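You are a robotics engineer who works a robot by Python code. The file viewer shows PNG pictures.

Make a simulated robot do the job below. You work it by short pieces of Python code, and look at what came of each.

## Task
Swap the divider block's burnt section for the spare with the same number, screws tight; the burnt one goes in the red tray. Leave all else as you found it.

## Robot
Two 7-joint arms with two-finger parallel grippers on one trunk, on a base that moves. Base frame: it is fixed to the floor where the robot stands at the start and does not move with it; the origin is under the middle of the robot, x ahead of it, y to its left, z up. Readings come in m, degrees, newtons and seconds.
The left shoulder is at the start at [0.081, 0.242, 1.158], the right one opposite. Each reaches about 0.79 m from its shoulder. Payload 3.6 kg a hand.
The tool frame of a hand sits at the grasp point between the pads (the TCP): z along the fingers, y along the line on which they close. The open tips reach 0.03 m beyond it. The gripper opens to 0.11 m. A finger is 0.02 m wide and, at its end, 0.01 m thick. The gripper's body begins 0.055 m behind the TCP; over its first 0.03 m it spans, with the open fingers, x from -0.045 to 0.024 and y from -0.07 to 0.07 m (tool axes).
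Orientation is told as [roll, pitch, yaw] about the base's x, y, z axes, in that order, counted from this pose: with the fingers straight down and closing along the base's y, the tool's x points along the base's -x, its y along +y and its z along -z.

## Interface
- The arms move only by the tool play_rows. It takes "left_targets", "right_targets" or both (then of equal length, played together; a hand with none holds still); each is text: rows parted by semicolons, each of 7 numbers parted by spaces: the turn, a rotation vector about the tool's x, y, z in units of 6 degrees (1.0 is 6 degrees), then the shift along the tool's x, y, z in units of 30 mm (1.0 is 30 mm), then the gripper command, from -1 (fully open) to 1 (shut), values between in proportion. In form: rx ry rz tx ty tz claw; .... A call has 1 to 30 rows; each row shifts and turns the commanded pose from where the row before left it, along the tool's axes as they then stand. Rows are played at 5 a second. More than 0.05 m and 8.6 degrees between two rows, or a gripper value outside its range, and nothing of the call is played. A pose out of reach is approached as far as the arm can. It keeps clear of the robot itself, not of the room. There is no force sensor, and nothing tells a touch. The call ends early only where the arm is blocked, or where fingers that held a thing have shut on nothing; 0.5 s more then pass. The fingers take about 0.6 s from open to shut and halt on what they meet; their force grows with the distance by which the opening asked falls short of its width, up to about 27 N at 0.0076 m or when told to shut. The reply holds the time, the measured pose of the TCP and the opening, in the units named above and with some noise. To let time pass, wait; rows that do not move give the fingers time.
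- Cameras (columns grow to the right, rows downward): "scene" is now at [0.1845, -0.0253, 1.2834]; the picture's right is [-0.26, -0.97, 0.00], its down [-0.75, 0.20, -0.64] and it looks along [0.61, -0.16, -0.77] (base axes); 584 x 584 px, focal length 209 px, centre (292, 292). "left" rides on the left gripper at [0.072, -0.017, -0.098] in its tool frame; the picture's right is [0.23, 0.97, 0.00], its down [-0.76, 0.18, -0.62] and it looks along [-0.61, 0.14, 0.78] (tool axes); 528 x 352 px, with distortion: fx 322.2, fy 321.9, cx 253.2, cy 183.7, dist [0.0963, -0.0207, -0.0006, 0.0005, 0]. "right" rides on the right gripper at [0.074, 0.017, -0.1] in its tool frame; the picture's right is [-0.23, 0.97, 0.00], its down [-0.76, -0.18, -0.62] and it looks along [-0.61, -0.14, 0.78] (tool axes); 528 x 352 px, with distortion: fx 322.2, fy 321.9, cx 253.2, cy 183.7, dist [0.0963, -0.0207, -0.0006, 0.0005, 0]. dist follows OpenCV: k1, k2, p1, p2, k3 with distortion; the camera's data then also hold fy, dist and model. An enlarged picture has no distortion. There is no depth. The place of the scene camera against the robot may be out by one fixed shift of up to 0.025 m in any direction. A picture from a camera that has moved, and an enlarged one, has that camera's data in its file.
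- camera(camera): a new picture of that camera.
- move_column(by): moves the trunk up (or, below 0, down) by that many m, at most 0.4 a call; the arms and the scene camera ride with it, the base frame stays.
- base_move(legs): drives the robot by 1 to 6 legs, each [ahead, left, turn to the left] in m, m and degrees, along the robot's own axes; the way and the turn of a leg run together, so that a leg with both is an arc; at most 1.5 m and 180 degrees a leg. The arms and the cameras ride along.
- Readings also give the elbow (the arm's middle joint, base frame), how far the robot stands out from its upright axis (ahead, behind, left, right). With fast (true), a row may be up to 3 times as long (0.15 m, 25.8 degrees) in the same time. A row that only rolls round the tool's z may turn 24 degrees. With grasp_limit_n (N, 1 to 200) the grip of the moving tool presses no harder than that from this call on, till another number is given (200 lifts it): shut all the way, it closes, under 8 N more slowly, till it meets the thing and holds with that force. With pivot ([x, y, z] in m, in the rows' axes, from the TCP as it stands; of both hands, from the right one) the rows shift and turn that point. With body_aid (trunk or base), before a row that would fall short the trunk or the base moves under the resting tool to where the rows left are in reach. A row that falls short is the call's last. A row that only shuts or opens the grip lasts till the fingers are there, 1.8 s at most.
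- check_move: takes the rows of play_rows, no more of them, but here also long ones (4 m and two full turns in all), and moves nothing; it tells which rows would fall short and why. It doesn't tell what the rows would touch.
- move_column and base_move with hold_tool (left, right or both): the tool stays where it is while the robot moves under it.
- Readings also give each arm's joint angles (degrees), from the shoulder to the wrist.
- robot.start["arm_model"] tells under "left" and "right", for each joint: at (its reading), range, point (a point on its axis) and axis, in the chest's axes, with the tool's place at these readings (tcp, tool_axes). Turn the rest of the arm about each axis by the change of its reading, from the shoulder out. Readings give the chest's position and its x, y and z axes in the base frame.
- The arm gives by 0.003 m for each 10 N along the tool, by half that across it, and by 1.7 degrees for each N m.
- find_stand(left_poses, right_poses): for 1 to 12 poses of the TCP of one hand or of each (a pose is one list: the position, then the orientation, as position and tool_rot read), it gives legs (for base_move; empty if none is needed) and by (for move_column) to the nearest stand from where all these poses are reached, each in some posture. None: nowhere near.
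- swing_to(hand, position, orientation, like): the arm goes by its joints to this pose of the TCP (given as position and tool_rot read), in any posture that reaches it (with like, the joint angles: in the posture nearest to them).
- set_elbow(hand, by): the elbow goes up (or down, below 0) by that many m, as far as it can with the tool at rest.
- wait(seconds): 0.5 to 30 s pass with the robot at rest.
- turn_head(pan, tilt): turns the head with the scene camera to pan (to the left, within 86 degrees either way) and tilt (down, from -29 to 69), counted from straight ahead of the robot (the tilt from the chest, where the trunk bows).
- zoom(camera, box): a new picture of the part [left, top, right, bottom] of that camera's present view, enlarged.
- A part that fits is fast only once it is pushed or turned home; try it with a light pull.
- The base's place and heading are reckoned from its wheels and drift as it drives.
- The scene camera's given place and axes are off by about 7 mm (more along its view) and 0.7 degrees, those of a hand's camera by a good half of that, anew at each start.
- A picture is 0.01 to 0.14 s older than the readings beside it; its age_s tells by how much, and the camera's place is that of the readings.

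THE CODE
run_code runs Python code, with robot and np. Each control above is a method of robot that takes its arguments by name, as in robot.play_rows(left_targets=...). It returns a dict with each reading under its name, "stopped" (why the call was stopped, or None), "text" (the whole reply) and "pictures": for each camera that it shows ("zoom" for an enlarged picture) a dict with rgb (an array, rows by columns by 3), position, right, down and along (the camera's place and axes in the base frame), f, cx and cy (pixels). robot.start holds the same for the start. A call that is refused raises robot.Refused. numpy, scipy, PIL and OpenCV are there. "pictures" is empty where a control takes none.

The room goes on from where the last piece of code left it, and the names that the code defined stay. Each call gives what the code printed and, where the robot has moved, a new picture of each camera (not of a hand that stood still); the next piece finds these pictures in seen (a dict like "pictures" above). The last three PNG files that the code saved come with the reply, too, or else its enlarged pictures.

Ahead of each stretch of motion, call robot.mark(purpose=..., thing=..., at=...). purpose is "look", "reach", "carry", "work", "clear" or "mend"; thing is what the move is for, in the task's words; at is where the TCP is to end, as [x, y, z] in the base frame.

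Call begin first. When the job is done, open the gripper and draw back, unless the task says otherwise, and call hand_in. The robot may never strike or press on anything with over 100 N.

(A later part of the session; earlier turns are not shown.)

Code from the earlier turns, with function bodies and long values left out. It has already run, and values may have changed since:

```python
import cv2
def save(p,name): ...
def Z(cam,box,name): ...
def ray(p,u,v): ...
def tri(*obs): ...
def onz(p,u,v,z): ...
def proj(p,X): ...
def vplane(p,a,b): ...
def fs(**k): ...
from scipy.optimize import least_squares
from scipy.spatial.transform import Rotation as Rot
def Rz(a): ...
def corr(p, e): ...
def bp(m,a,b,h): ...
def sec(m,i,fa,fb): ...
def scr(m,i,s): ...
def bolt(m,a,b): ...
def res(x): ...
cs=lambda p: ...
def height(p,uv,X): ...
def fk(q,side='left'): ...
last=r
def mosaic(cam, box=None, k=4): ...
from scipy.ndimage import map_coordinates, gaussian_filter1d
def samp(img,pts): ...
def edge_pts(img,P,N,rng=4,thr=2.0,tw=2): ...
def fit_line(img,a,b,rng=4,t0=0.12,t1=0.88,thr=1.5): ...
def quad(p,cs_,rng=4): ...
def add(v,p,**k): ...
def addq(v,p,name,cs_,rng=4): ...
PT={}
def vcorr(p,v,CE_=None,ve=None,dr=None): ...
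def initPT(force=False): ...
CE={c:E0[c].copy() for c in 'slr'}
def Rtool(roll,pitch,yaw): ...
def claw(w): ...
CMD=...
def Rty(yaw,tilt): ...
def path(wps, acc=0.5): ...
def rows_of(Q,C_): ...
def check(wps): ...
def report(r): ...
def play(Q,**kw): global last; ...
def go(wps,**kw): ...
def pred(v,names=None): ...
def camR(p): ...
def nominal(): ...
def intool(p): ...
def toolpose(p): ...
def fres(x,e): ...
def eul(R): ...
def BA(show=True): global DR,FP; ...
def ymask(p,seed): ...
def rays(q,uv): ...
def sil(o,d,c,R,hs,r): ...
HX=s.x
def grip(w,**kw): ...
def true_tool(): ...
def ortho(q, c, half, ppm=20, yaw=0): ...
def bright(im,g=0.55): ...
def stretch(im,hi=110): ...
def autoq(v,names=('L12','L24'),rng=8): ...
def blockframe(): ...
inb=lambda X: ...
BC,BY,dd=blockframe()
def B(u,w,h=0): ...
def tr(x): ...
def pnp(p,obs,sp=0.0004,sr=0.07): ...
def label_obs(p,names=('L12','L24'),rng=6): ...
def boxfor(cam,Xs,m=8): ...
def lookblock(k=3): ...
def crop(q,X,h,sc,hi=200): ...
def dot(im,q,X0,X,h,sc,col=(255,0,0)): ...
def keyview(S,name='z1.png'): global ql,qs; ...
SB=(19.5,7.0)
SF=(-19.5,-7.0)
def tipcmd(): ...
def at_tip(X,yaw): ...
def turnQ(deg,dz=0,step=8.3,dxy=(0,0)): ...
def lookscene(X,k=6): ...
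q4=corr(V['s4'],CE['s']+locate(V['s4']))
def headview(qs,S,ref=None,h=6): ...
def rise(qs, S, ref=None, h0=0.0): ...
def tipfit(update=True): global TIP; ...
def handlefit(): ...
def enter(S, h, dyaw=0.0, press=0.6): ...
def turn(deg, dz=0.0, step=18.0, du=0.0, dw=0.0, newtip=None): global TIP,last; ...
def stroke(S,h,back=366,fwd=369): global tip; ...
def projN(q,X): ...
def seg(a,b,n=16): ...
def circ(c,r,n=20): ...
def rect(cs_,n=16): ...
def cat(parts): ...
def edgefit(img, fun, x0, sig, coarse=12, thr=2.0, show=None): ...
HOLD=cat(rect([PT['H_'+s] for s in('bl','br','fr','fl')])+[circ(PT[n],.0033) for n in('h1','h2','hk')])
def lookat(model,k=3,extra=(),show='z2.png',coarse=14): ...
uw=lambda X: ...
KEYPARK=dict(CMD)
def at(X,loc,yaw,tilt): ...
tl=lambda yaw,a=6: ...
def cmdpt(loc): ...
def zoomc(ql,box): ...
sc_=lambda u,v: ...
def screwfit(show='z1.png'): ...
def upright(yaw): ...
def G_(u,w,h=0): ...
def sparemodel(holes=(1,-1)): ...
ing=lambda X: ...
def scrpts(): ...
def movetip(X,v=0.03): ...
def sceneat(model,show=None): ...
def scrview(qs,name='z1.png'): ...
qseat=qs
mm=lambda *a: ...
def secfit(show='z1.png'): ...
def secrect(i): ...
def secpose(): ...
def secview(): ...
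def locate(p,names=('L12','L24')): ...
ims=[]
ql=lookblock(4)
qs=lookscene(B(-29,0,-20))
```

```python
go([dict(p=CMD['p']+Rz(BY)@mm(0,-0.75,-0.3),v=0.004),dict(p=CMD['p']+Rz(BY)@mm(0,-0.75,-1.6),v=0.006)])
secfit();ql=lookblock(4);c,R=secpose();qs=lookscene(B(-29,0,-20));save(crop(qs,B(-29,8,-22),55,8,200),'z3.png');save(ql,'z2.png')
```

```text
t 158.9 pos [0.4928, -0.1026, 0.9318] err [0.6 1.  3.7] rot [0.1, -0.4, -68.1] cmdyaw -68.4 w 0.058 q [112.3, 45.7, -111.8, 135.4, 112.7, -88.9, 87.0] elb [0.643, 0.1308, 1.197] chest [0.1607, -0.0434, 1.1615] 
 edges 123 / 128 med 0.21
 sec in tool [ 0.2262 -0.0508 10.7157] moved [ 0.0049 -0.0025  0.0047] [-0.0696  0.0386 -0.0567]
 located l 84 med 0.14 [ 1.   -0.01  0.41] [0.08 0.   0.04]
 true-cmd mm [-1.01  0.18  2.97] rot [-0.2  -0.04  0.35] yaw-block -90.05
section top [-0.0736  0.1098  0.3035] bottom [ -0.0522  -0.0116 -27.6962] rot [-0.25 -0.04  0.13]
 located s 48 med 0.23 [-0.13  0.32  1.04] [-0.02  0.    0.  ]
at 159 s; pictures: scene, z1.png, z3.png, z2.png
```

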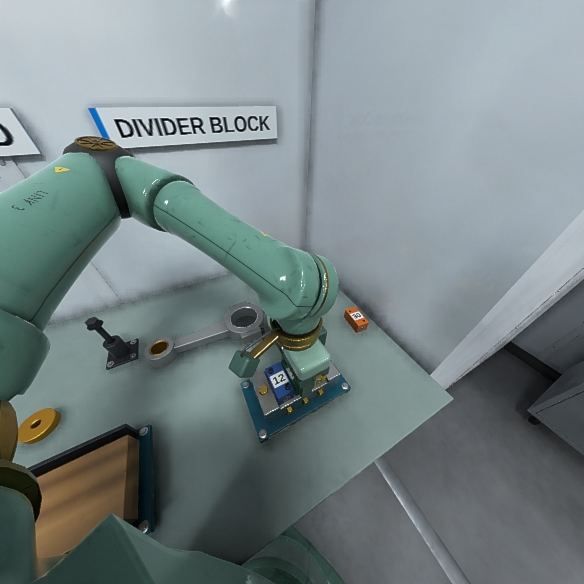

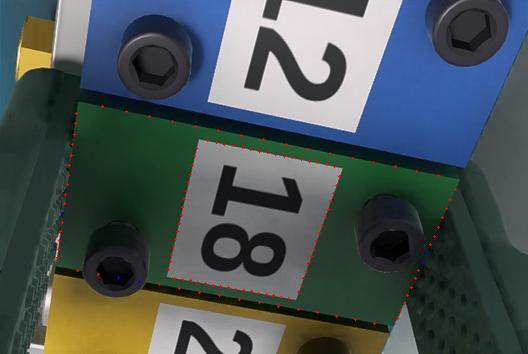

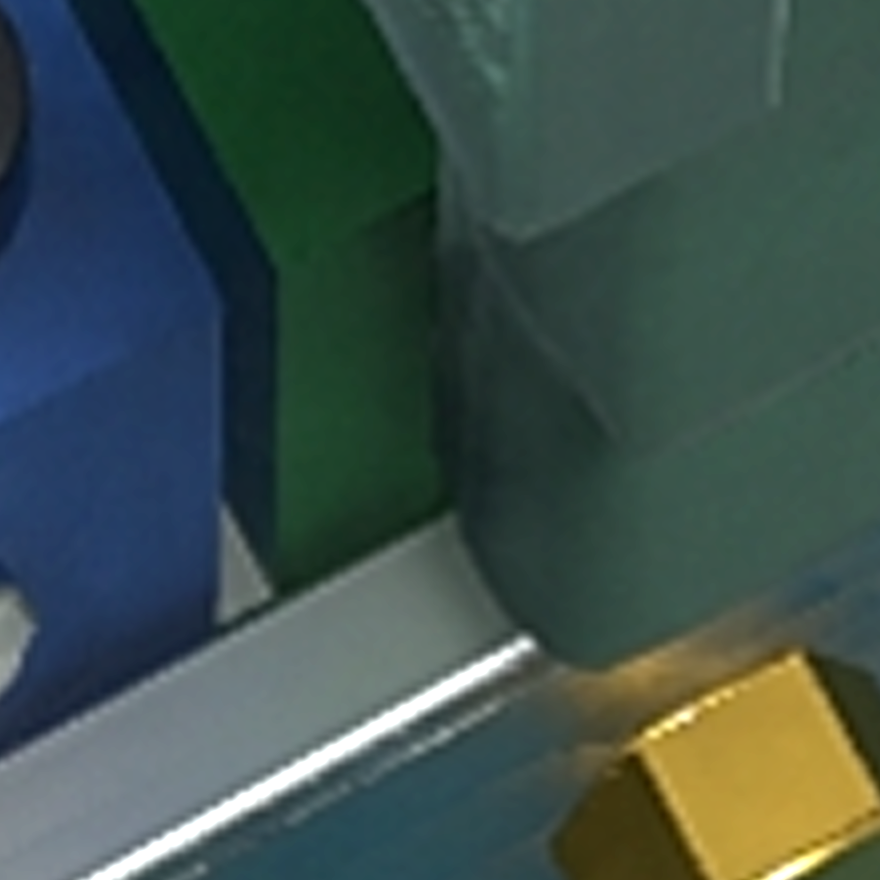

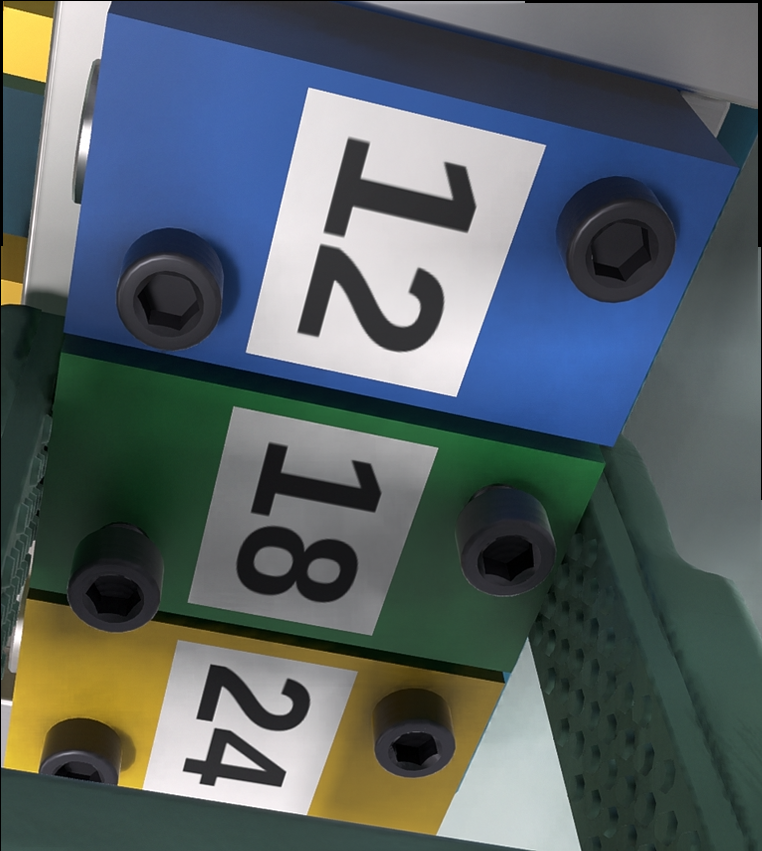

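```python
robot.mark(purpose="clear",thing="spare section 18",at=[0.49,-0.103,0.98])
grip(0.074)
robot.mark(purpose="reach",thing="hex key",at=[0.666,-0.167,0.946])
p0=CMD['p'].copy();kp=KEYPARK['p']
wp=[dict(p=p0+[0,0,.055],v=.12,r=0.012),dict(p=[0.56,-0.13,1.03],yaw=-30,w=0.06,r=0.03),dict(p=[kp[0]+.001,kp[1],1.018],yaw=22,w=0.04)]
check(wp);go(wp)
ql=lookat(HOLD,3,extra=[PT['hk']+Rz(22)@mm(a,b,95) for a in(-45,45) for b in(-14,14)])
qk=lookscene(PT['hk']+[0,0,.05]);qs=lookscene(B(0,0,0));qnew=qs;save(crop(qs,B(0,0,0),150,3,255),'z3.png')
HR=[]
for q in (ql,qk):
    uv=ymask(q,proj(q,PT['hk']+[0,0,.09]).astype(int));HR.append(rays(q,uv[::max(1,len(uv)//80)]))
s=least_squares(lambda x:np.r_[np.concatenate([sil(o,d,x[:3],Rot.from_euler('xyz',[0,x[4],x[3]],degrees=True).as_matrix(),HX[4:7],HX[7]) for o,d in HR])*1000,(x[2]-.9652)*3000],[PT['hk'][0],PT['hk'][1],.965,22,0],x_scale='jac',loss='soft_l1',f_scale=.3)
print(s.x,np.median(np.abs(s.fun)),Rz(-BY)@(s.x[:3]-PT['hk'])*1000,'tool',Rz(-BY)@(ql['tp']-PT['hk'])*1000);KH=s.x
ims=[stretch(ortho(qs,B(*S,10),8,25,BY)) for S in (SB,SF)];save(np.hstack(ims),'z1.png')
```

```text
t 159.5 pos [0.4928, -0.1042, 0.9304] err [ 0.6 -0.6  2.3] rot [0.0, -0.3, -68.0] cmdyaw -68.4 w 0.0737 q [112.1, 45.6, -111.8, 135.2, 112.6, -88.9, 86.8] elb [0.6405, 0.1315, 1.1978] chest [0.1608, -0.0436, 1.1614] 
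14 rows: every row is in reach
t 162.9 pos [0.667, -0.1662, 1.0202] err [-0.1  2.6  2.2] rot [-0.4, 0.2, 22.7] cmdyaw 22.0 w 0.0392 q [129.4, 39.2, -123.1, 94.8, 138.5, -89.8, 135.7] elb [0.6237, 0.1118, 1.2726] chest [0.1608, -0.0435, 1.1614] 
 edges 104 / 124 med 0.25
 e [ 0.49 -0.91  0.71] [ 0.04 -0.05 -0.06] true-cmd mm [-0.4   1.98  2.14] rot [-0.18  0.02  0.73]
 located s 96 med 0.42 [-0.34 -0.04  0.46] [-0.03  0.01 -0.02]
[ 0.6659 -0.1671  0.965  22.4958  0.4445] 0.22175695789585556 [-1.0065 -0.1313 85.1888] tool [ -0.1571  -0.1967 140.3583]
at 163 s; pictures: scene, left, z2.png, z3.png, z1.png
```

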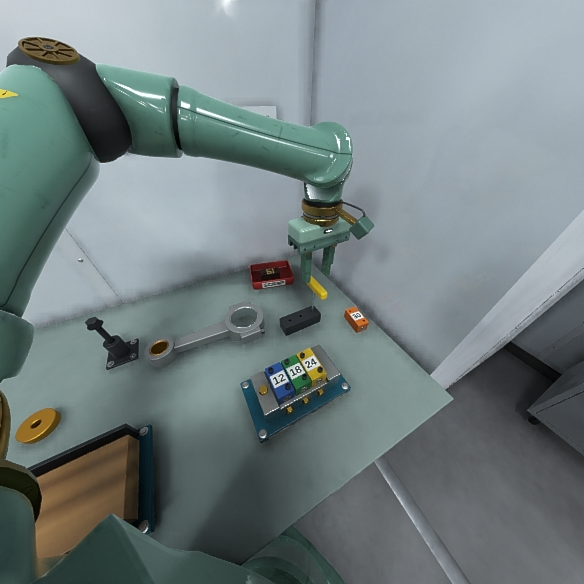

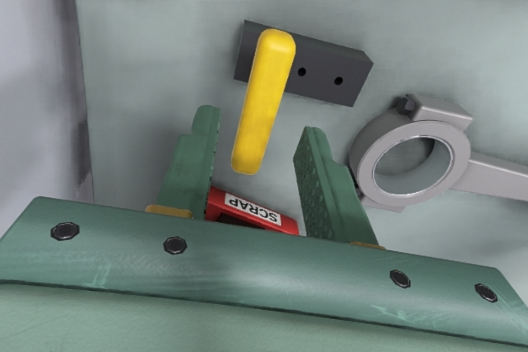

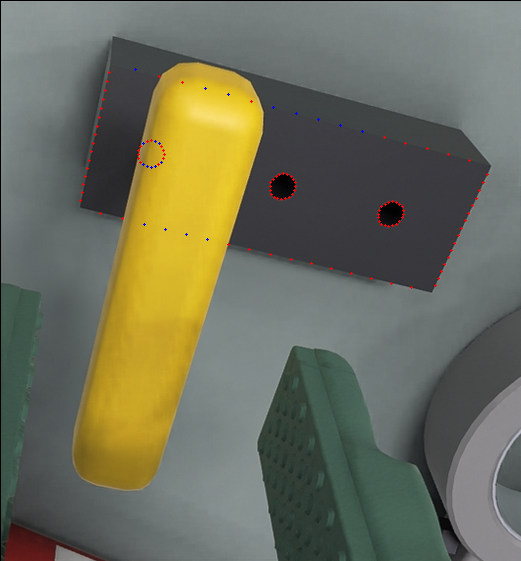

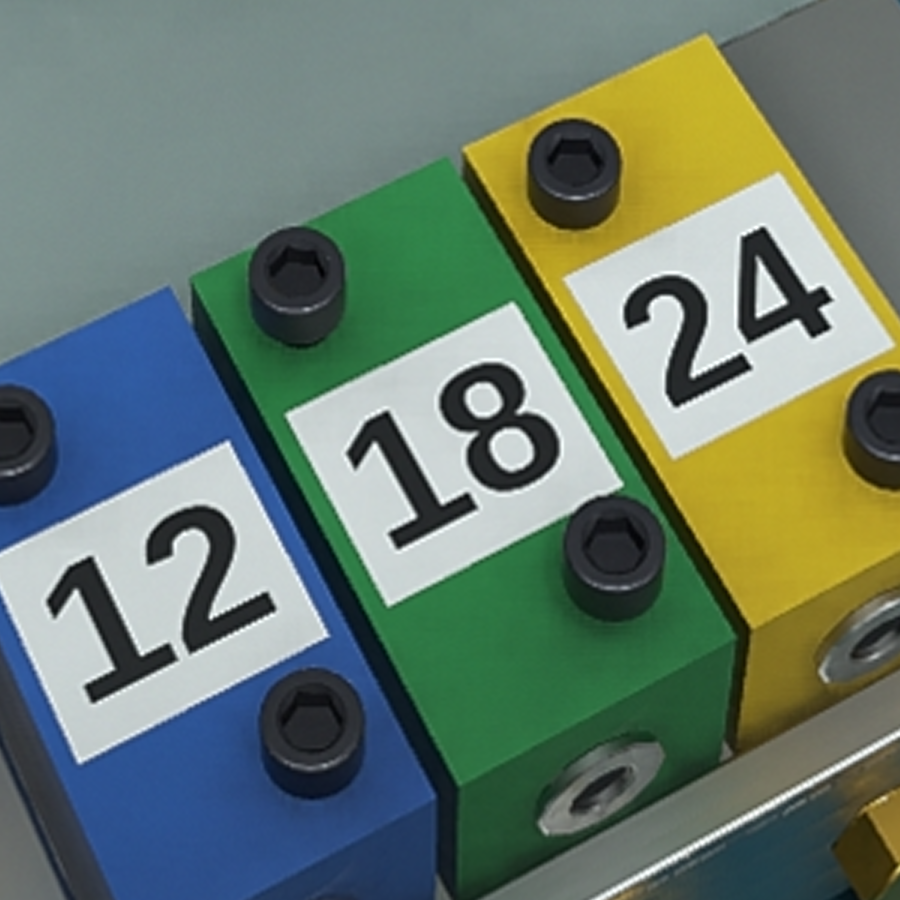

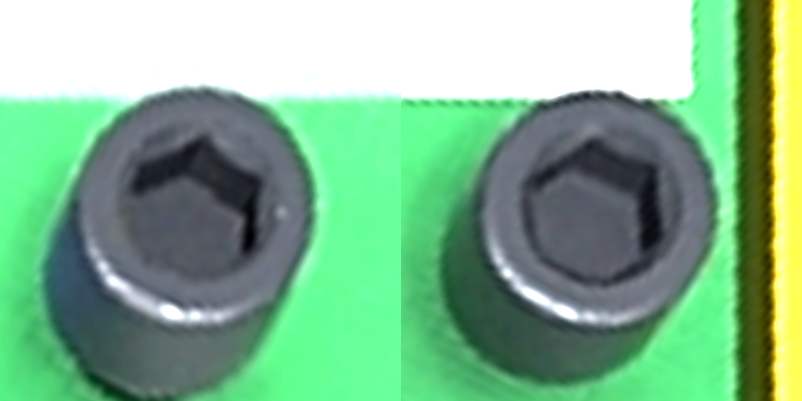

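```python
kt=(Rz(BY)@[0.25,-0.45,0])[:2]
tg=PT['hk']+Rz(BY)@mm(-0.8,-0.1,66.8)-mm(-1.4,2.0,1.2)
go([dict(p=tg,tilt=kt,w=0.034,v=0.12)])
grip(0.0)
assert 0.016<last['left_grip_width']<0.019
ql=lookat(HOLD);hin=ql['tR'].T@(PT['hk']-ql['tp']);print('hole in tool',hin*1000);handlefit()
TIP=np.array([hin[0],hin[1],hin[2]+0.0259]);print(TIP)
robot.mark(purpose="carry",thing="hex key to the rear screw of the new section",at=[0.506,-0.089,1.019])
BIAS=np.array([-.0015,-.0005,0.0]);p0=CMD['p'].copy()
wp=[dict(p=p0+[-.0003,0,0.032],v=0.06,r=0.003),dict(p=p0+[-0.004,0.002,0.105],tilt=[0,0],r=0.03),dict(p=at(B(*SB,28),TIP,22.6,[0,0])-BIAS,yaw=22.6,r=.008),dict(p=at(B(*SB,14),TIP,22.6,[0,0])-BIAS,v=.05)]
check(wp);go(wp)
KAX=np.array([0,0,1.]);tipfit();tipfit();print('TIP',TIP*1000);tip=keyview(B(*SB,6))
```

```text
t 164.3 pos [0.6667, -0.1672, 0.9467] err [-0.8  1.8  1.3] rot [0.0, -0.7, 22.7] cmdyaw 22.0 w 0.0332 q [120.9, 38.5, -124.2, 95.3, 128.2, -81.5, 135.4] elb [0.632, 0.101, 1.2354] chest [0.1607, -0.0435, 1.1614] 
t 164.9 pos [0.669, -0.1674, 0.9489] err [1.5 1.6 3.5] rot [0.0, -0.7, 22.7] cmdyaw 22.0 w 0.0173 q [121.0, 38.7, -124.2, 95.4, 128.2, -81.6, 135.3] elb [0.6356, 0.1044, 1.2376] chest [0.1607, -0.0435, 1.1614] 
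 edges 89 / 124 med 0.24
 e [ 0.63 -0.03  0.09] [-0.   -0.05 -0.04] true-cmd mm [-0.78  1.68  2.35] rot [-0.17 -0.29  0.68]
hole in tool [ 0.4248  0.6539 67.9501]
handle in tool [ -0.3113   0.0626 -16.4958] 0.16
[0.0004 0.0007 0.0939]
11 rows: every row is in reach
t 167.6 pos [0.5078, -0.0897, 1.0297] err [-1.  -0.2  1.8] rot [-0.2, 0.0, 23.2] cmdyaw 22.6 w 0.0173 q [144.7, 45.5, -125.9, 134.7, 135.0, -81.9, 162.3] elb [0.5994, 0.1683, 1.3174] chest [0.1606, -0.0433, 1.1616] 
tip shift [0.3  0.25 0.  ] score 7.99
tip shift [0. 0. 0.] score 8.07
TIP [ 0.7248  0.9039 93.8501]
 located l 91 med 0.13 [-0.26 -0.02 -0.72] [ 0.02 -0.05  0.06]
 true-cmd mm [-2.   -0.47  2.15] rot [-0.16 -0.14  0.5 ] yaw-block 1.13
 located s 96 med 0.23 [-0.15 -0.07  0.41] [-0.01  0.01 -0.01]
tip in block [18.8509  7.1181 16.1515]
at 168 s; pictures: scene, left, z2.png, z1.png
```

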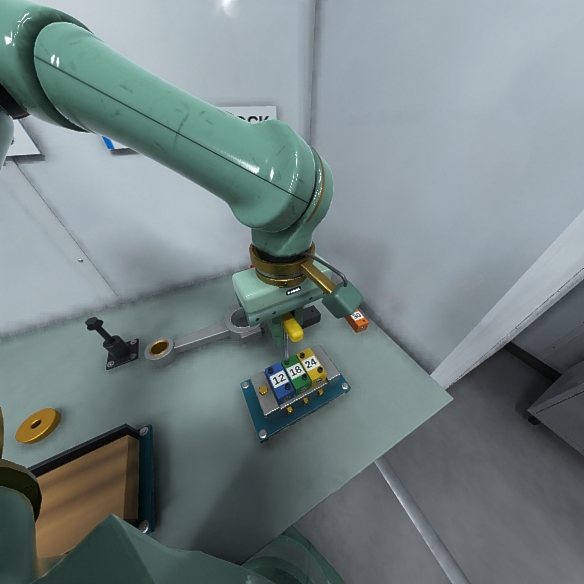

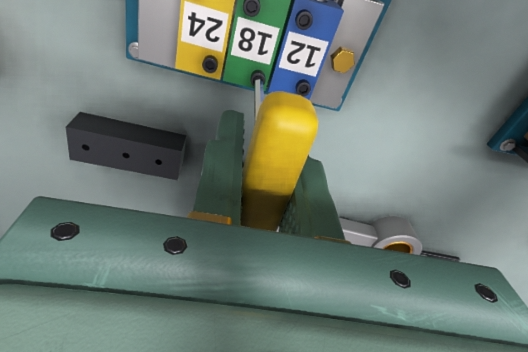

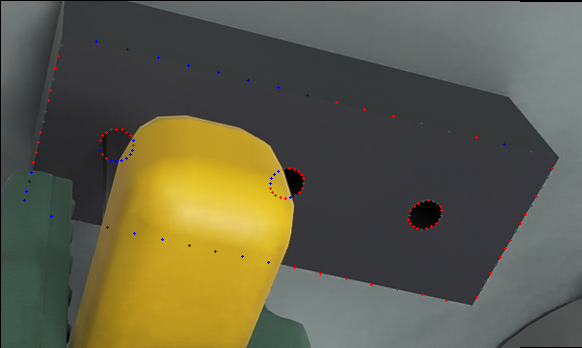

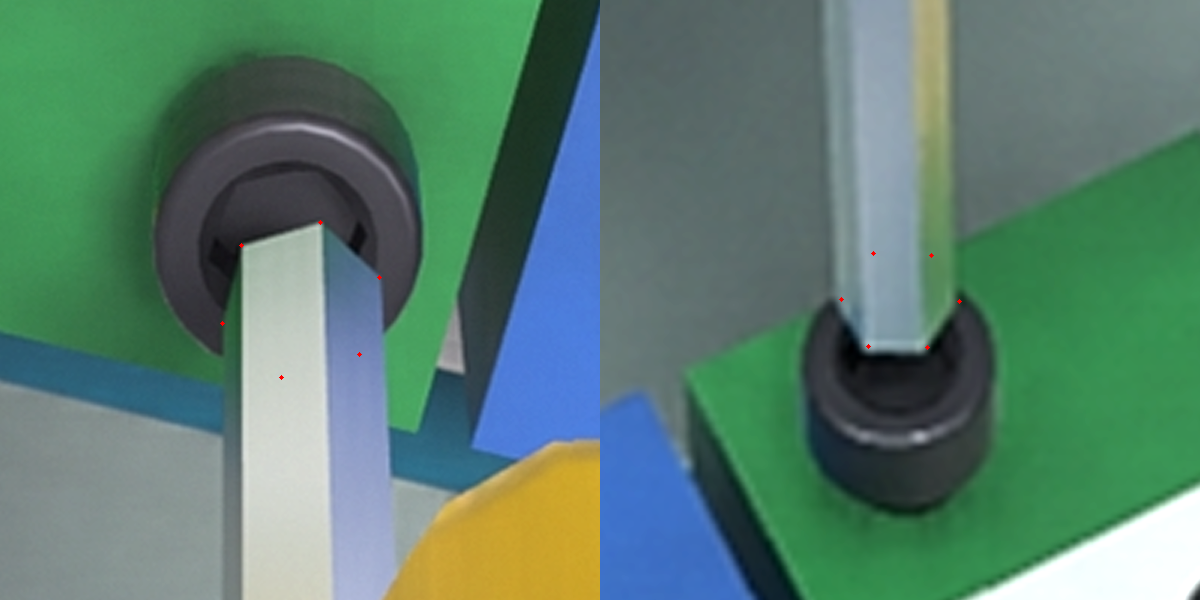

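```python
o=corr(intool(ql['raw']),CE['l'])['position'];dr=(TIP-o)/(TIP-o)[2]
for d in (0.5,1,1.5,2): print(d,(proj(qs,ql['tp']+ql['tR']@(TIP+dr*d/1000))-proj(qs,tip))*6)
TIP=TIP+dr*0.0007;tip=ql['tp']+ql['tR']@TIP;print(TIP*1000,inb(tip))
robot.mark(purpose="work",thing="rear screw of the new section",at=[0.506,-0.089,1.019])
go([dict(p=CMD['p']+B(19.4,7.1,11.6)-tip,v=0.02)])
tip=keyview(B(*SB,6))
enter((19.4,7.1),4.0,0,press=0.8)
tip=keyview(B(*SB,6),'z2.png');hB=rise(qs,SB,h0=4)
```

```text
0.5 [-2.559   2.7759]
1 [-5.1119  5.5453]
1.5 [-7.6588  8.3081]
2 [-10.1997  11.0645]
[ 0.4614  0.983  94.5501] [19.1135  7.1999 15.4515]
t 168.3 pos [0.5094, -0.0888, 1.0256] err [0.3 0.7 1.5] rot [-0.2, 0.0, 23.1] cmdyaw 22.6 w 0.0173 q [144.2, 45.7, -126.2, 134.7, 134.1, -81.6, 162.3] elb [0.6038, 0.1703, 1.3125] chest [0.1607, -0.0434, 1.1616] 
 located l 90 med 0.1 [-0.16 -0.89 -0.32] [ 0.06 -0.03  0.05]
 true-cmd mm [-1.14 -0.64  2.1 ] rot [-0.19 -0.12  0.46] yaw-block 1.1
 located s 96 med 0.16 [-0.08 -0.01  0.28] [-0.02  0.01 -0.  ]
tip in block [20.0881  6.6013 11.5499]
t 169.2 pos [0.5089, -0.0896, 1.021] err [ 0.6 -0.3  3. ] rot [-0.1, 0.0, 23.1] cmdyaw 22.6 w 0.0173 q [143.4, 45.5, -126.5, 134.9, 132.9, -80.9, 162.6] elb [0.6048, 0.166, 1.3103] chest [0.1605, -0.0434, 1.1617] 
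 located l 95 med 0.11 [-0.45 -0.58  0.27] [ 0.03 -0.03 -0.01]
 true-cmd mm [-1.1  -0.73  2.74] rot [-0.2  -0.26  0.47] yaw-block 1.1
 located s 96 med 0.12 [-0.15 -0.02  0.08] [-0.02  0.01  0.  ]
tip in block [19.6132  6.9064  6.1325]
rise 4.08 side -0.2 ncc 0.72
at 169 s; pictures: scene, left, z1.png, z2.png
```

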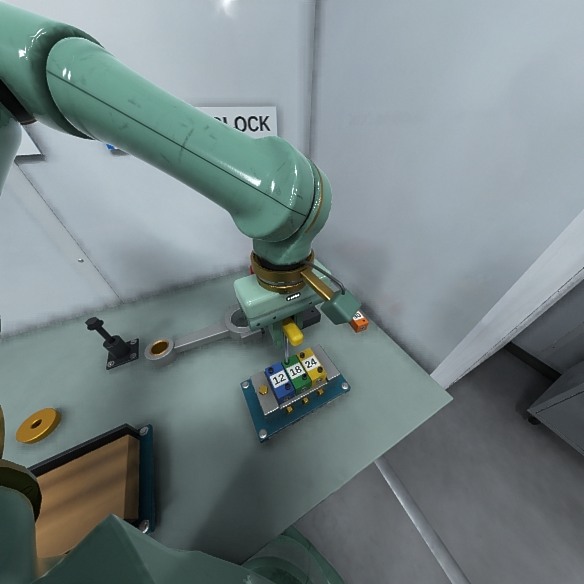

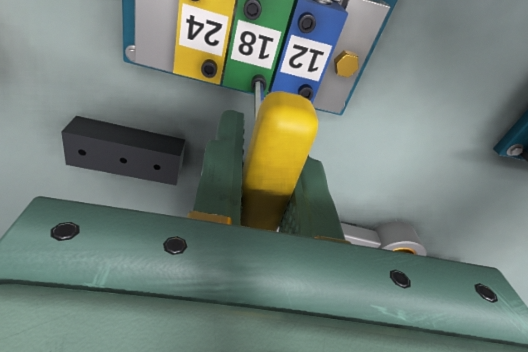

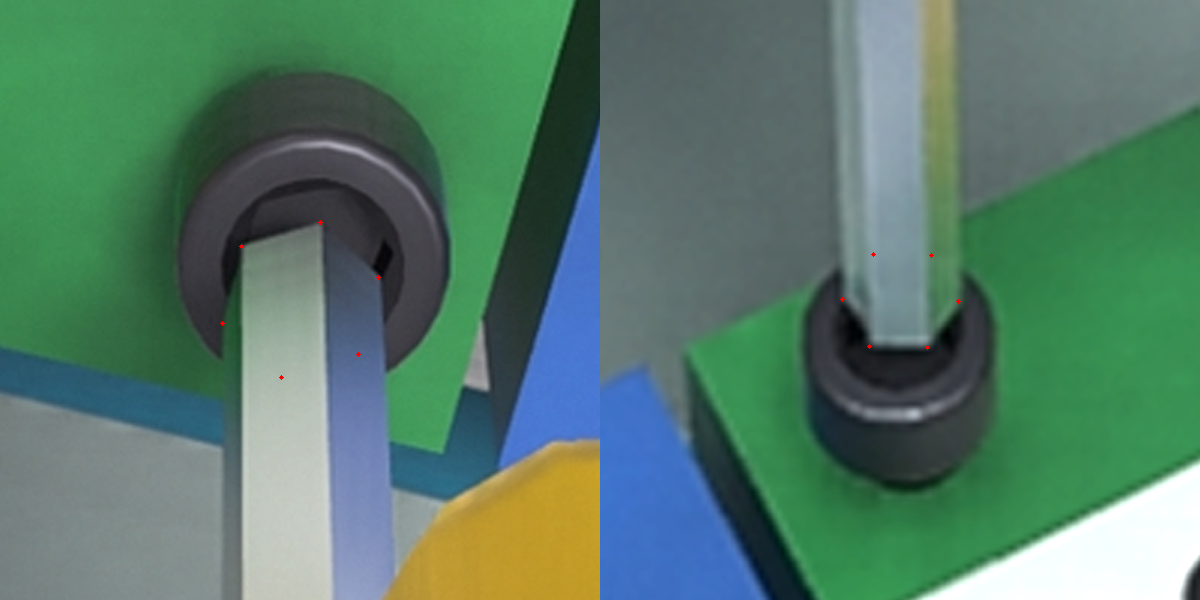

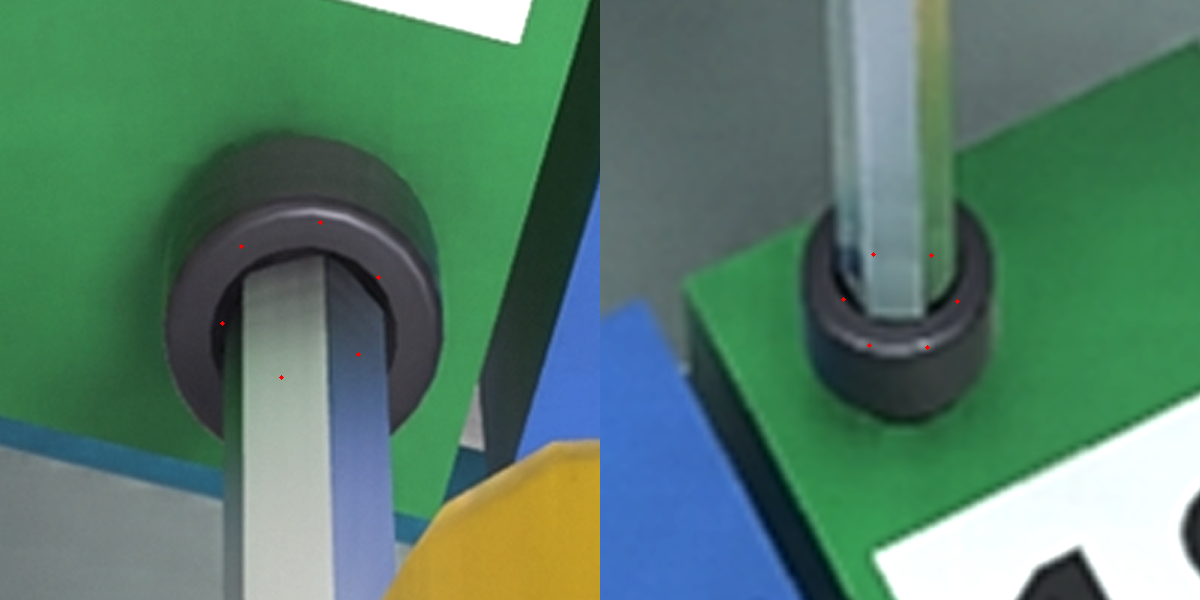

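```python
def rise(qs,S,ref=None,h0=0.0):
    ref=ref or q4;v=B(*S)-qs['position'];az=np.degrees(np.arctan2(v[1],v[0]))-BY+180
    an=np.radians(az+np.linspace(-60,60,25));rh=[(r_,6) for r_ in np.arange(3.5,5,.25)]+[(5,h) for h in np.arange(6,4.1,-.3)]
    P=np.array([[B(S[0]+r_*np.cos(a),S[1]+r_*np.sin(a),h) for a in an] for r_,h in rh]);side=Rz(az+BY+90)[:,0]
    def get(q,d):
        Y=(P+d-q['position'])@camR(q)
        if 'g2' not in q: q['g2']=cv2.GaussianBlur(q['rgb'][...,[0,2]].astype(np.float32).mean(2),(0,0),0.6)
        x=map_coordinates(q['g2'],[q['f']*Y[...,1]/Y[...,2]+q['cy'],q['f']*Y[...,0]/Y[...,2]+q['cx']],order=1);x=np.diff(x,axis=0).ravel();x=x-x.mean();return x/np.linalg.norm(x)
    t=get(ref,np.zeros(3));best=max((float(t@get(qs,np.array([0,0,h/1000])+side*s_/1000)),round(float(h),2),round(float(s_),2)) for h in np.arange(h0-1.6,h0+1.6,.04) for s_ in np.arange(-.7,.71,.05))
    print('rise',best[1],'side',best[2],'ncc',round(best[0],3));return best[1]
rise(qs,SB,h0=4)
turn(-360,-0.001)
tip=keyview(B(*SB,6));hB=rise(qs,SB,h0=3.5);save(headview(qs,SB),'z3.png')
```

```text
rise 4.12 side -0.05 ncc 0.92
t 174.0 pos [0.5088, -0.0885, 1.0193] err [0.5 0.8 2.3] rot [0.0, 0.2, 22.7] cmdyaw 22.6 w 0.0173 q [83.9, 48.0, -60.2, 134.8, 150.5, -142.1, -156.5] elb [0.6388, 0.1483, 1.1088] chest [0.1604, -0.0434, 1.1617] 
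 located l 96 med 0.18 [-0.93 -0.21 -0.36] [ 0.04  0.15 -0.42]
 true-cmd mm [-0.76 -0.72  2.79] rot [-0.14 -0.06  0.62] yaw-block 1.26
 located s 96 med 0.23 [-0.12 -0.01  0.26] [-0.02  0.01 -0.  ]
tip in block [19.6635  6.985   5.1865]
rise 3.1 side -0.05 ncc 0.89
at 174 s; pictures: scene, z1.png, z3.png
```

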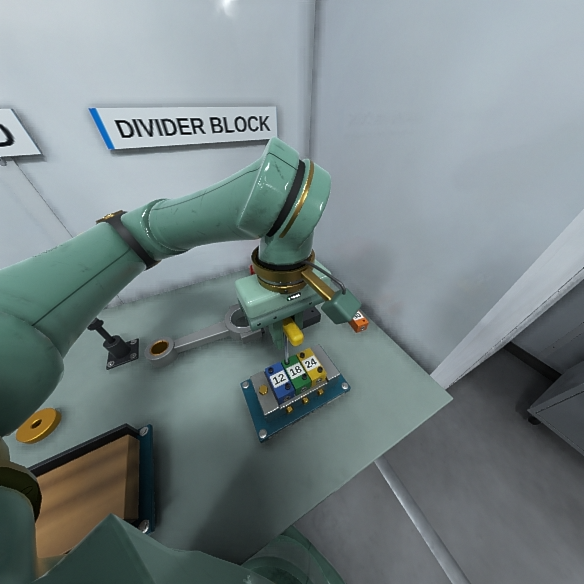

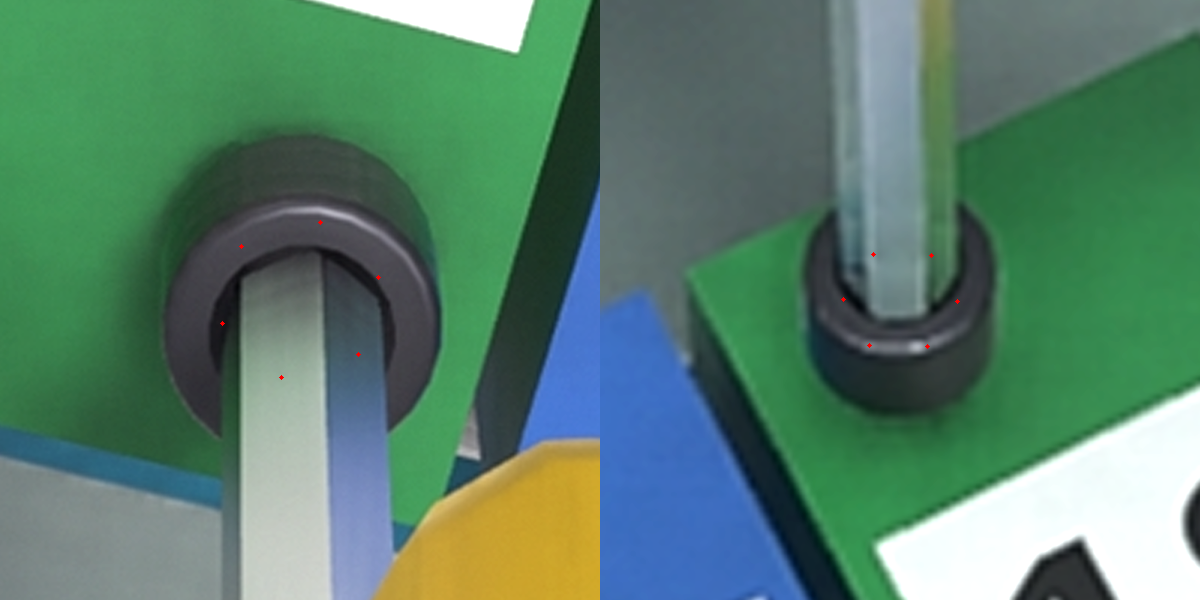

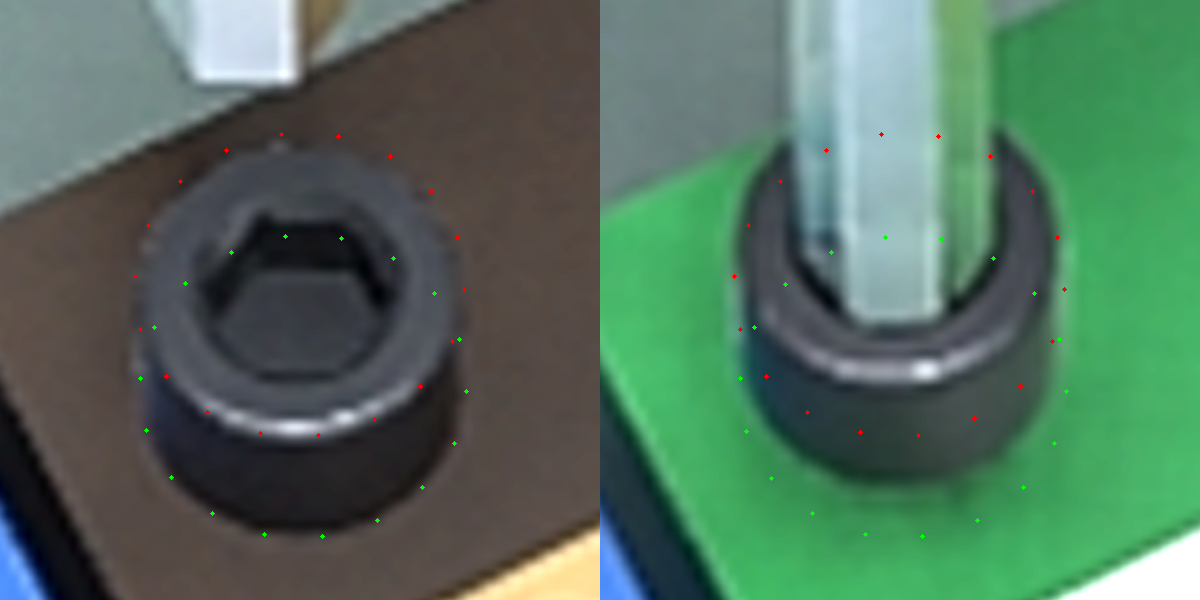

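```python
def strokeT(S,h,back=366,fwd=366):
    global tip
    go([dict(p=CMD['p']+[0,0,.007],v=0.04)])
    turn(back,0,step=23)
    tipfit();tipfit();print('TIP',TIP*1000);tip=keyview(B(*S,6))
    enter(S,h,0,press=0.6)
    tip=keyview(B(*S,6),'z2.png')
    assert inb(tip)[2]<3.5+h
    turn(-fwd,-0.001*fwd/366,newtip=[np.clip(0,TIP[0]-.001,TIP[0]+.001),TIP[1]])
    tip=keyview(B(*S,6),'z2.png');h2=rise(qs,S,h0=h-.7);save(headview(qs,S),'z3.png');return h2
hB=strokeT(SB,3.0)
assert hB<2.4
hB=strokeT(SB,2.0)
```

```text
t 174.8 pos [0.5092, -0.0888, 1.0268] err [0.9 0.5 2.8] rot [0.1, 0.0, 23.1] cmdyaw 22.6 w 0.0173 q [85.4, 48.1, -60.5, 134.7, 151.6, -141.8, -156.0] elb [0.6411, 0.1491, 1.1146] chest [0.1607, -0.0435, 1.1616] 
t 178.9 pos [0.5081, -0.09, 1.0267] err [-0.2 -0.8  2.7] rot [0.0, -0.2, 29.2] cmdyaw 28.6 w 0.0173 q [149.9, 41.8, -132.9, 134.6, 134.7, -74.9, 163.6] elb [0.5878, 0.1669, 1.332] chest [0.1606, -0.0432, 1.1616] 
tip shift [-0.05 -0.15  0.  ] score 6.93
tip shift [0. 0. 0.] score 7.12
TIP [ 0.4114  0.833  94.5501]
 located l 88 med 0.18 [-0.45  0.36  0.78] [-0.06 -0.17  0.24]
 true-cmd mm [-1.21 -1.17  1.62] rot [ 0.02 -0.21  0.25] yaw-block 6.89
 located s 96 med 0.21 [0.01 0.06 0.27] [-0.03  0.02 -0.  ]
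tip in block [19.484   6.7592 11.0174]
t 179.7 pos [0.5086, -0.0896, 1.0204] err [ 0.3 -0.6  2.7] rot [0.2, -0.1, 29.0] cmdyaw 28.6 w 0.0173 q [149.0, 41.7, -133.2, 134.8, 133.3, -74.2, 163.8] elb [0.591, 0.1606, 1.3295] chest [0.1605, -0.0433, 1.1616] 
 located l 88 med 0.12 [ 0.57 -0.21  0.07] [-0.    0.02  0.02]
 true-cmd mm [-0.83 -1.43  2.35] rot [ 0.12 -0.15  0.29] yaw-block 6.93
 located s 96 med 0.23 [-0.03  0.01  0.45] [-0.02  0.01 -0.  ]
tip in block [19.7048  6.8039  5.4299]
t 184.4 pos [0.5076, -0.0879, 1.018] err [-0.2  1.3  1.3] rot [-0.1, -0.4, 22.9] cmdyaw 22.6 w 0.0173 q [87.7, 49.0, -64.6, 135.2, 147.2, -136.9, -159.9] elb [0.6402, 0.1501, 1.1239] chest [0.1607, -0.0433, 1.1617] 
 located l 96 med 0.17 [-0.69 -0.83  1.15] [ 0.05  0.14 -0.36]
 true-cmd mm [-1.42 -0.93  2.7 ] rot [-0.05 -0.53  0.67] yaw-block 1.3
 located s 96 med 0.24 [-0.02  0.    0.29] [-0.02  0.02 -0.  ]
tip in block [19.8234  7.0069  4.783 ]
rise 2.1 side -0.05 ncc 0.931
t 185.0 pos [0.5046, -0.0878, 1.026] err [-3.2  1.4  2.3] rot [-0.1, -0.2, 23.1] cmdyaw 22.6 w 0.0173 q [89.1, 48.9, -64.8, 135.0, 148.5, -136.8, -159.5] elb [0.641, 0.1492, 1.1276] chest [0.1597, -0.0422, 1.1616] 
t 189.5 pos [0.5077, -0.0893, 1.027] err [-0.2 -0.1  3.3] rot [-0.1, -0.1, 28.8] cmdyaw 28.6 w 0.0173 q [149.2, 42.4, -131.9, 134.8, 134.5, -75.9, 164.2] elb [0.5898, 0.1635, 1.3341] chest [0.1601, -0.0425, 1.1613] 
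tip shift [ 0.2  -0.15  0.  ] score 6.98
tip shift [0. 0. 0.] score 6.91
TIP [ 0.2     0.683  94.5501]
 located l 87 med 0.15 [ 0.15 -1.09  1.11] [ 0.03 -0.02  0.06]
 true-cmd mm [-1.04 -2.06  1.55] rot [ 0.02 -0.18  0.16] yaw-block 6.8
 located s 96 med 0.24 [0.02 0.01 0.21] [-0.02  0.02 -0.01]
tip in block [19.0954  5.9612 10.6295]
t 190.4 pos [0.5088, -0.0886, 1.0195] err [ 0.9 -0.5  2.7] rot [-0.3, -0.1, 28.9] cmdyaw 28.6 w 0.0173 q [148.4, 42.6, -132.4, 135.5, 132.4, -74.8, 164.8] elb [0.5902, 0.1612, 1.3279] chest [0.1601, -0.0424, 1.1613] 
 located l 88 med 0.07 [-0.66 -0.62  0.34] [ 0.02 -0.03  0.02]
 true-cmd mm [-1.25 -1.52  2.13] rot [-0.22 -0.35  0.11] yaw-block 6.75
 located s 96 med 0.25 [-0.1  -0.07  0.32] [-0.01  0.01 -0.  ]
tip in block [19.604   7.0954  4.2743]
t 195.3 pos [0.5089, -0.0879, 1.0183] err [1.2 0.3 2.5] rot [-0.2, -0.2, 22.7] cmdyaw 22.6 w 0.0173 q [86.8, 49.2, -63.8, 135.4, 147.3, -137.4, -160.2] elb [0.6403, 0.1527, 1.1234] chest [0.1607, -0.0435, 1.1608] 
 located l 95 med 0.16 [-0.47 -0.4   0.26] [ 0.05  0.04 -0.22]
 true-cmd mm [-0.64 -0.76  2.54] rot [-0.12 -0.44  0.16] yaw-block 0.8
 located s 96 med 0.22 [0.01 0.   0.27] [-0.02  0.03 -0.  ]
tip in block [20.6521  7.6785  3.6943]
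rise 1.1 side -0.05 ncc 0.899
at 195 s; pictures: scene, z1.png, z2.png, z3.png
```

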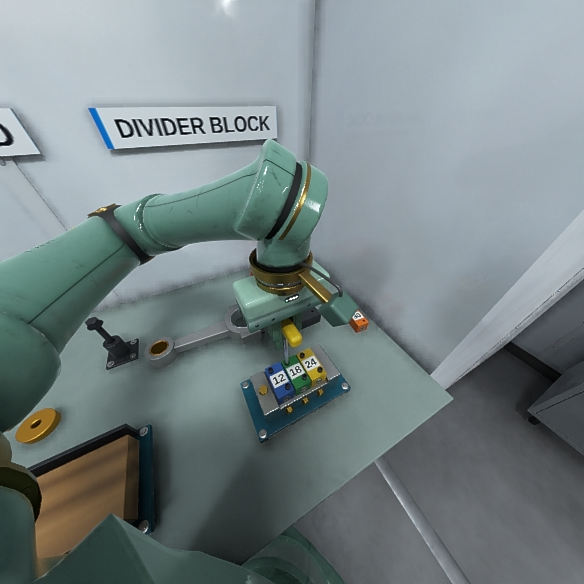

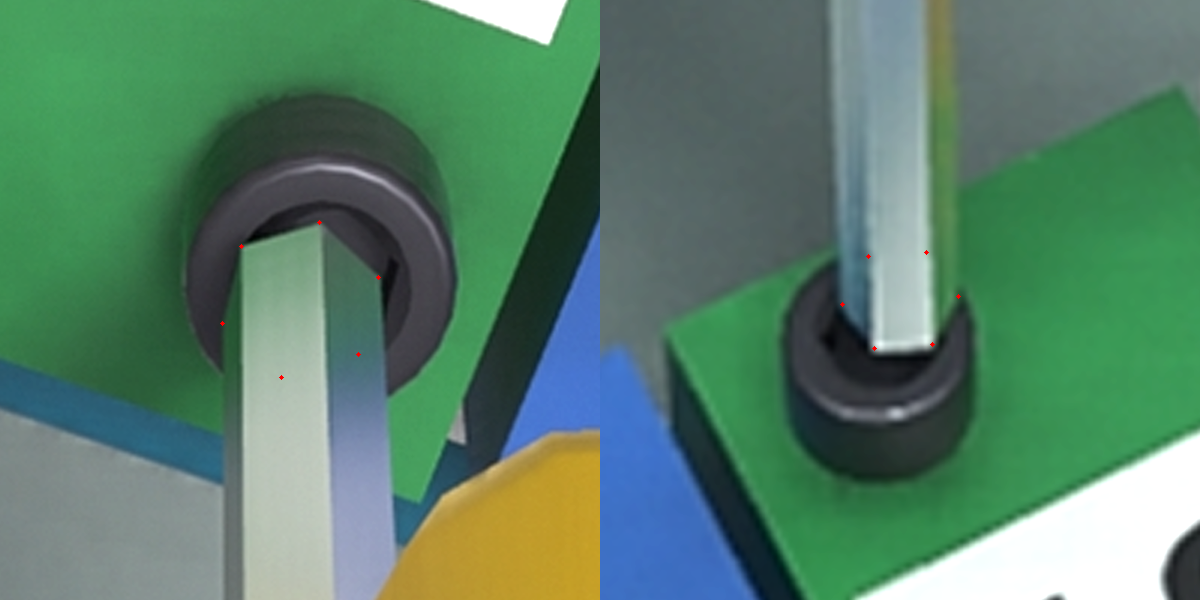

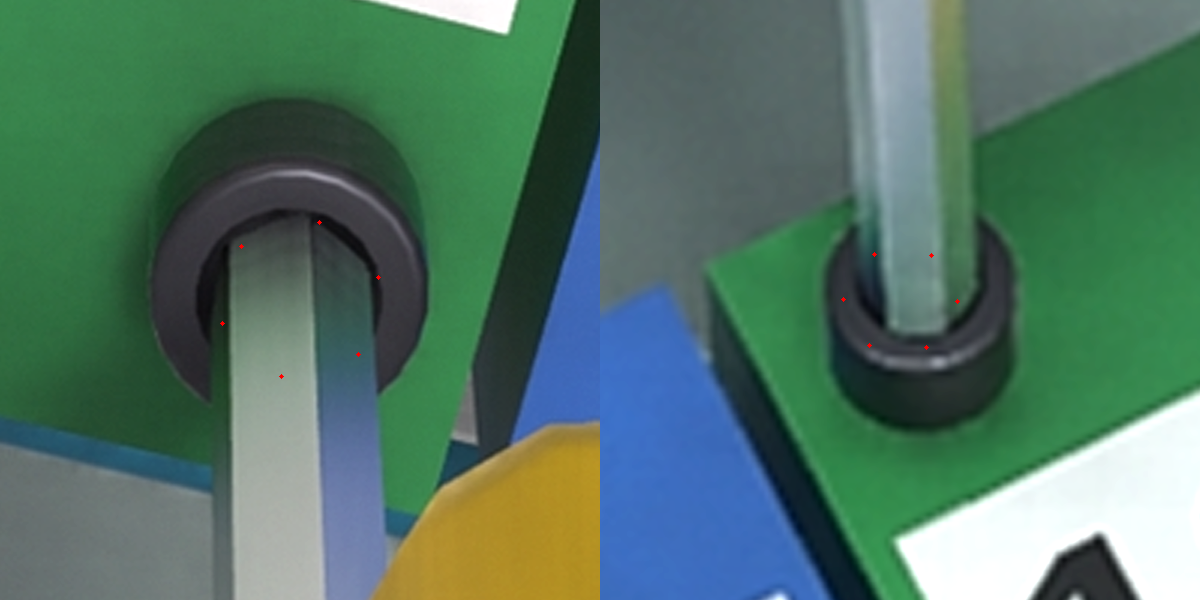

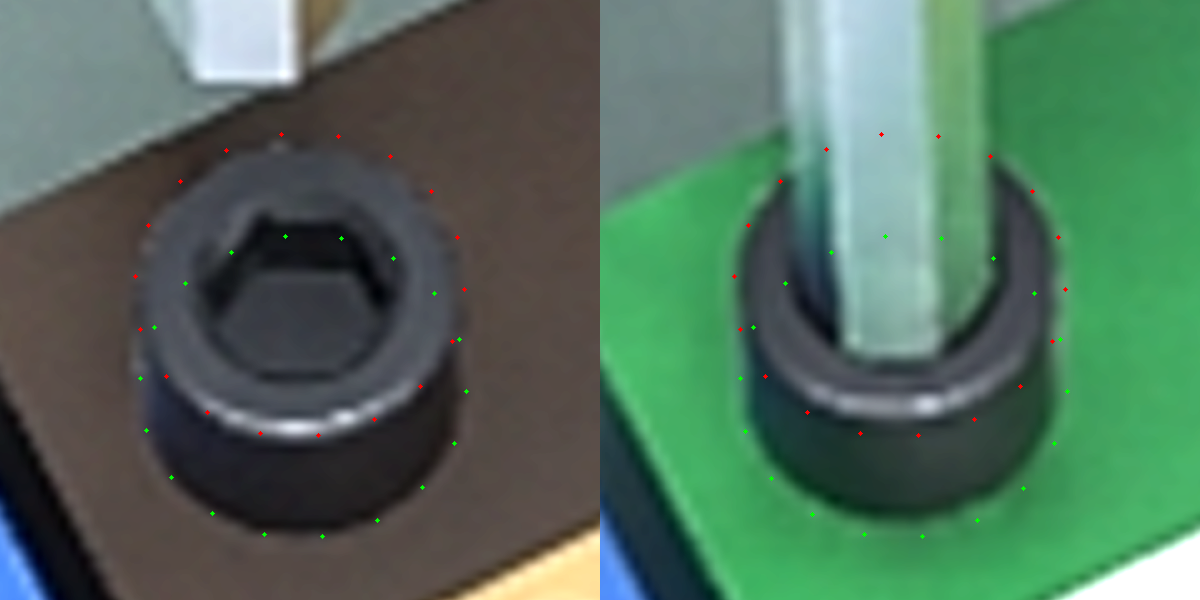

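```python
robot.mark(purpose="work",thing="front screw of the new section",at=[0.476,-0.117,1.019])
BIAS=np.array([-.0012,-.0014,0.002])
y0=CMD['yaw']
go([dict(p=CMD['p']+[0,0,.0095],v=0.04,r=.002),dict(p=at_tip(B(-19.7,-6.9,13.2)-BIAS,y0+32),yaw=y0+32)])
turn(26.4-CMD['yaw'],0,step=23)
tipfit();tipfit();print('TIP',TIP*1000);tip=keyview(B(*SF,6));rise(qs,SF,h0=4)
```

```text
t 196.9 pos [0.4763, -0.1159, 1.028] err [-1.   0.2  2.2] rot [-0.4, 0.2, 54.9] cmdyaw 54.6 w 0.0173 q [97.5, 42.4, -73.7, 134.0, 143.8, -127.1, -127.6] elb [0.6457, 0.1143, 1.1554] chest [0.1604, -0.0438, 1.1607] 
t 200.5 pos [0.4767, -0.116, 1.0287] err [-0.3  0.3  2.9] rot [-0.5, 0.2, 26.6] cmdyaw 26.4 w 0.0173 q [152.6, 31.2, -133.3, 134.0, 137.1, -65.5, 161.0] elb [0.5629, 0.1182, 1.3669] chest [0.1605, -0.0436, 1.1608] 
tip shift [ 1.15 -0.75  0.  ] score 7.33
tip shift [0.   0.05 0.  ] score 7.19
TIP [ 1.15   -0.017  94.5501]
 located l 55 med 0.15 [-0.09 -1.01  0.97] [ 0.04 -0.01  0.04]
 true-cmd mm [-0.75 -1.02  1.89] rot [-0.34  0.02  0.09] yaw-block 4.53
 located s 84 med 0.33 [-0.1   0.08  0.54] [-0.01  0.03 -0.01]
tip in block [-20.4756  -8.0086  13.0996]
rise 4.04 side 0.0 ncc 0.921
at 200 s; pictures: scene, left, z1.png
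```

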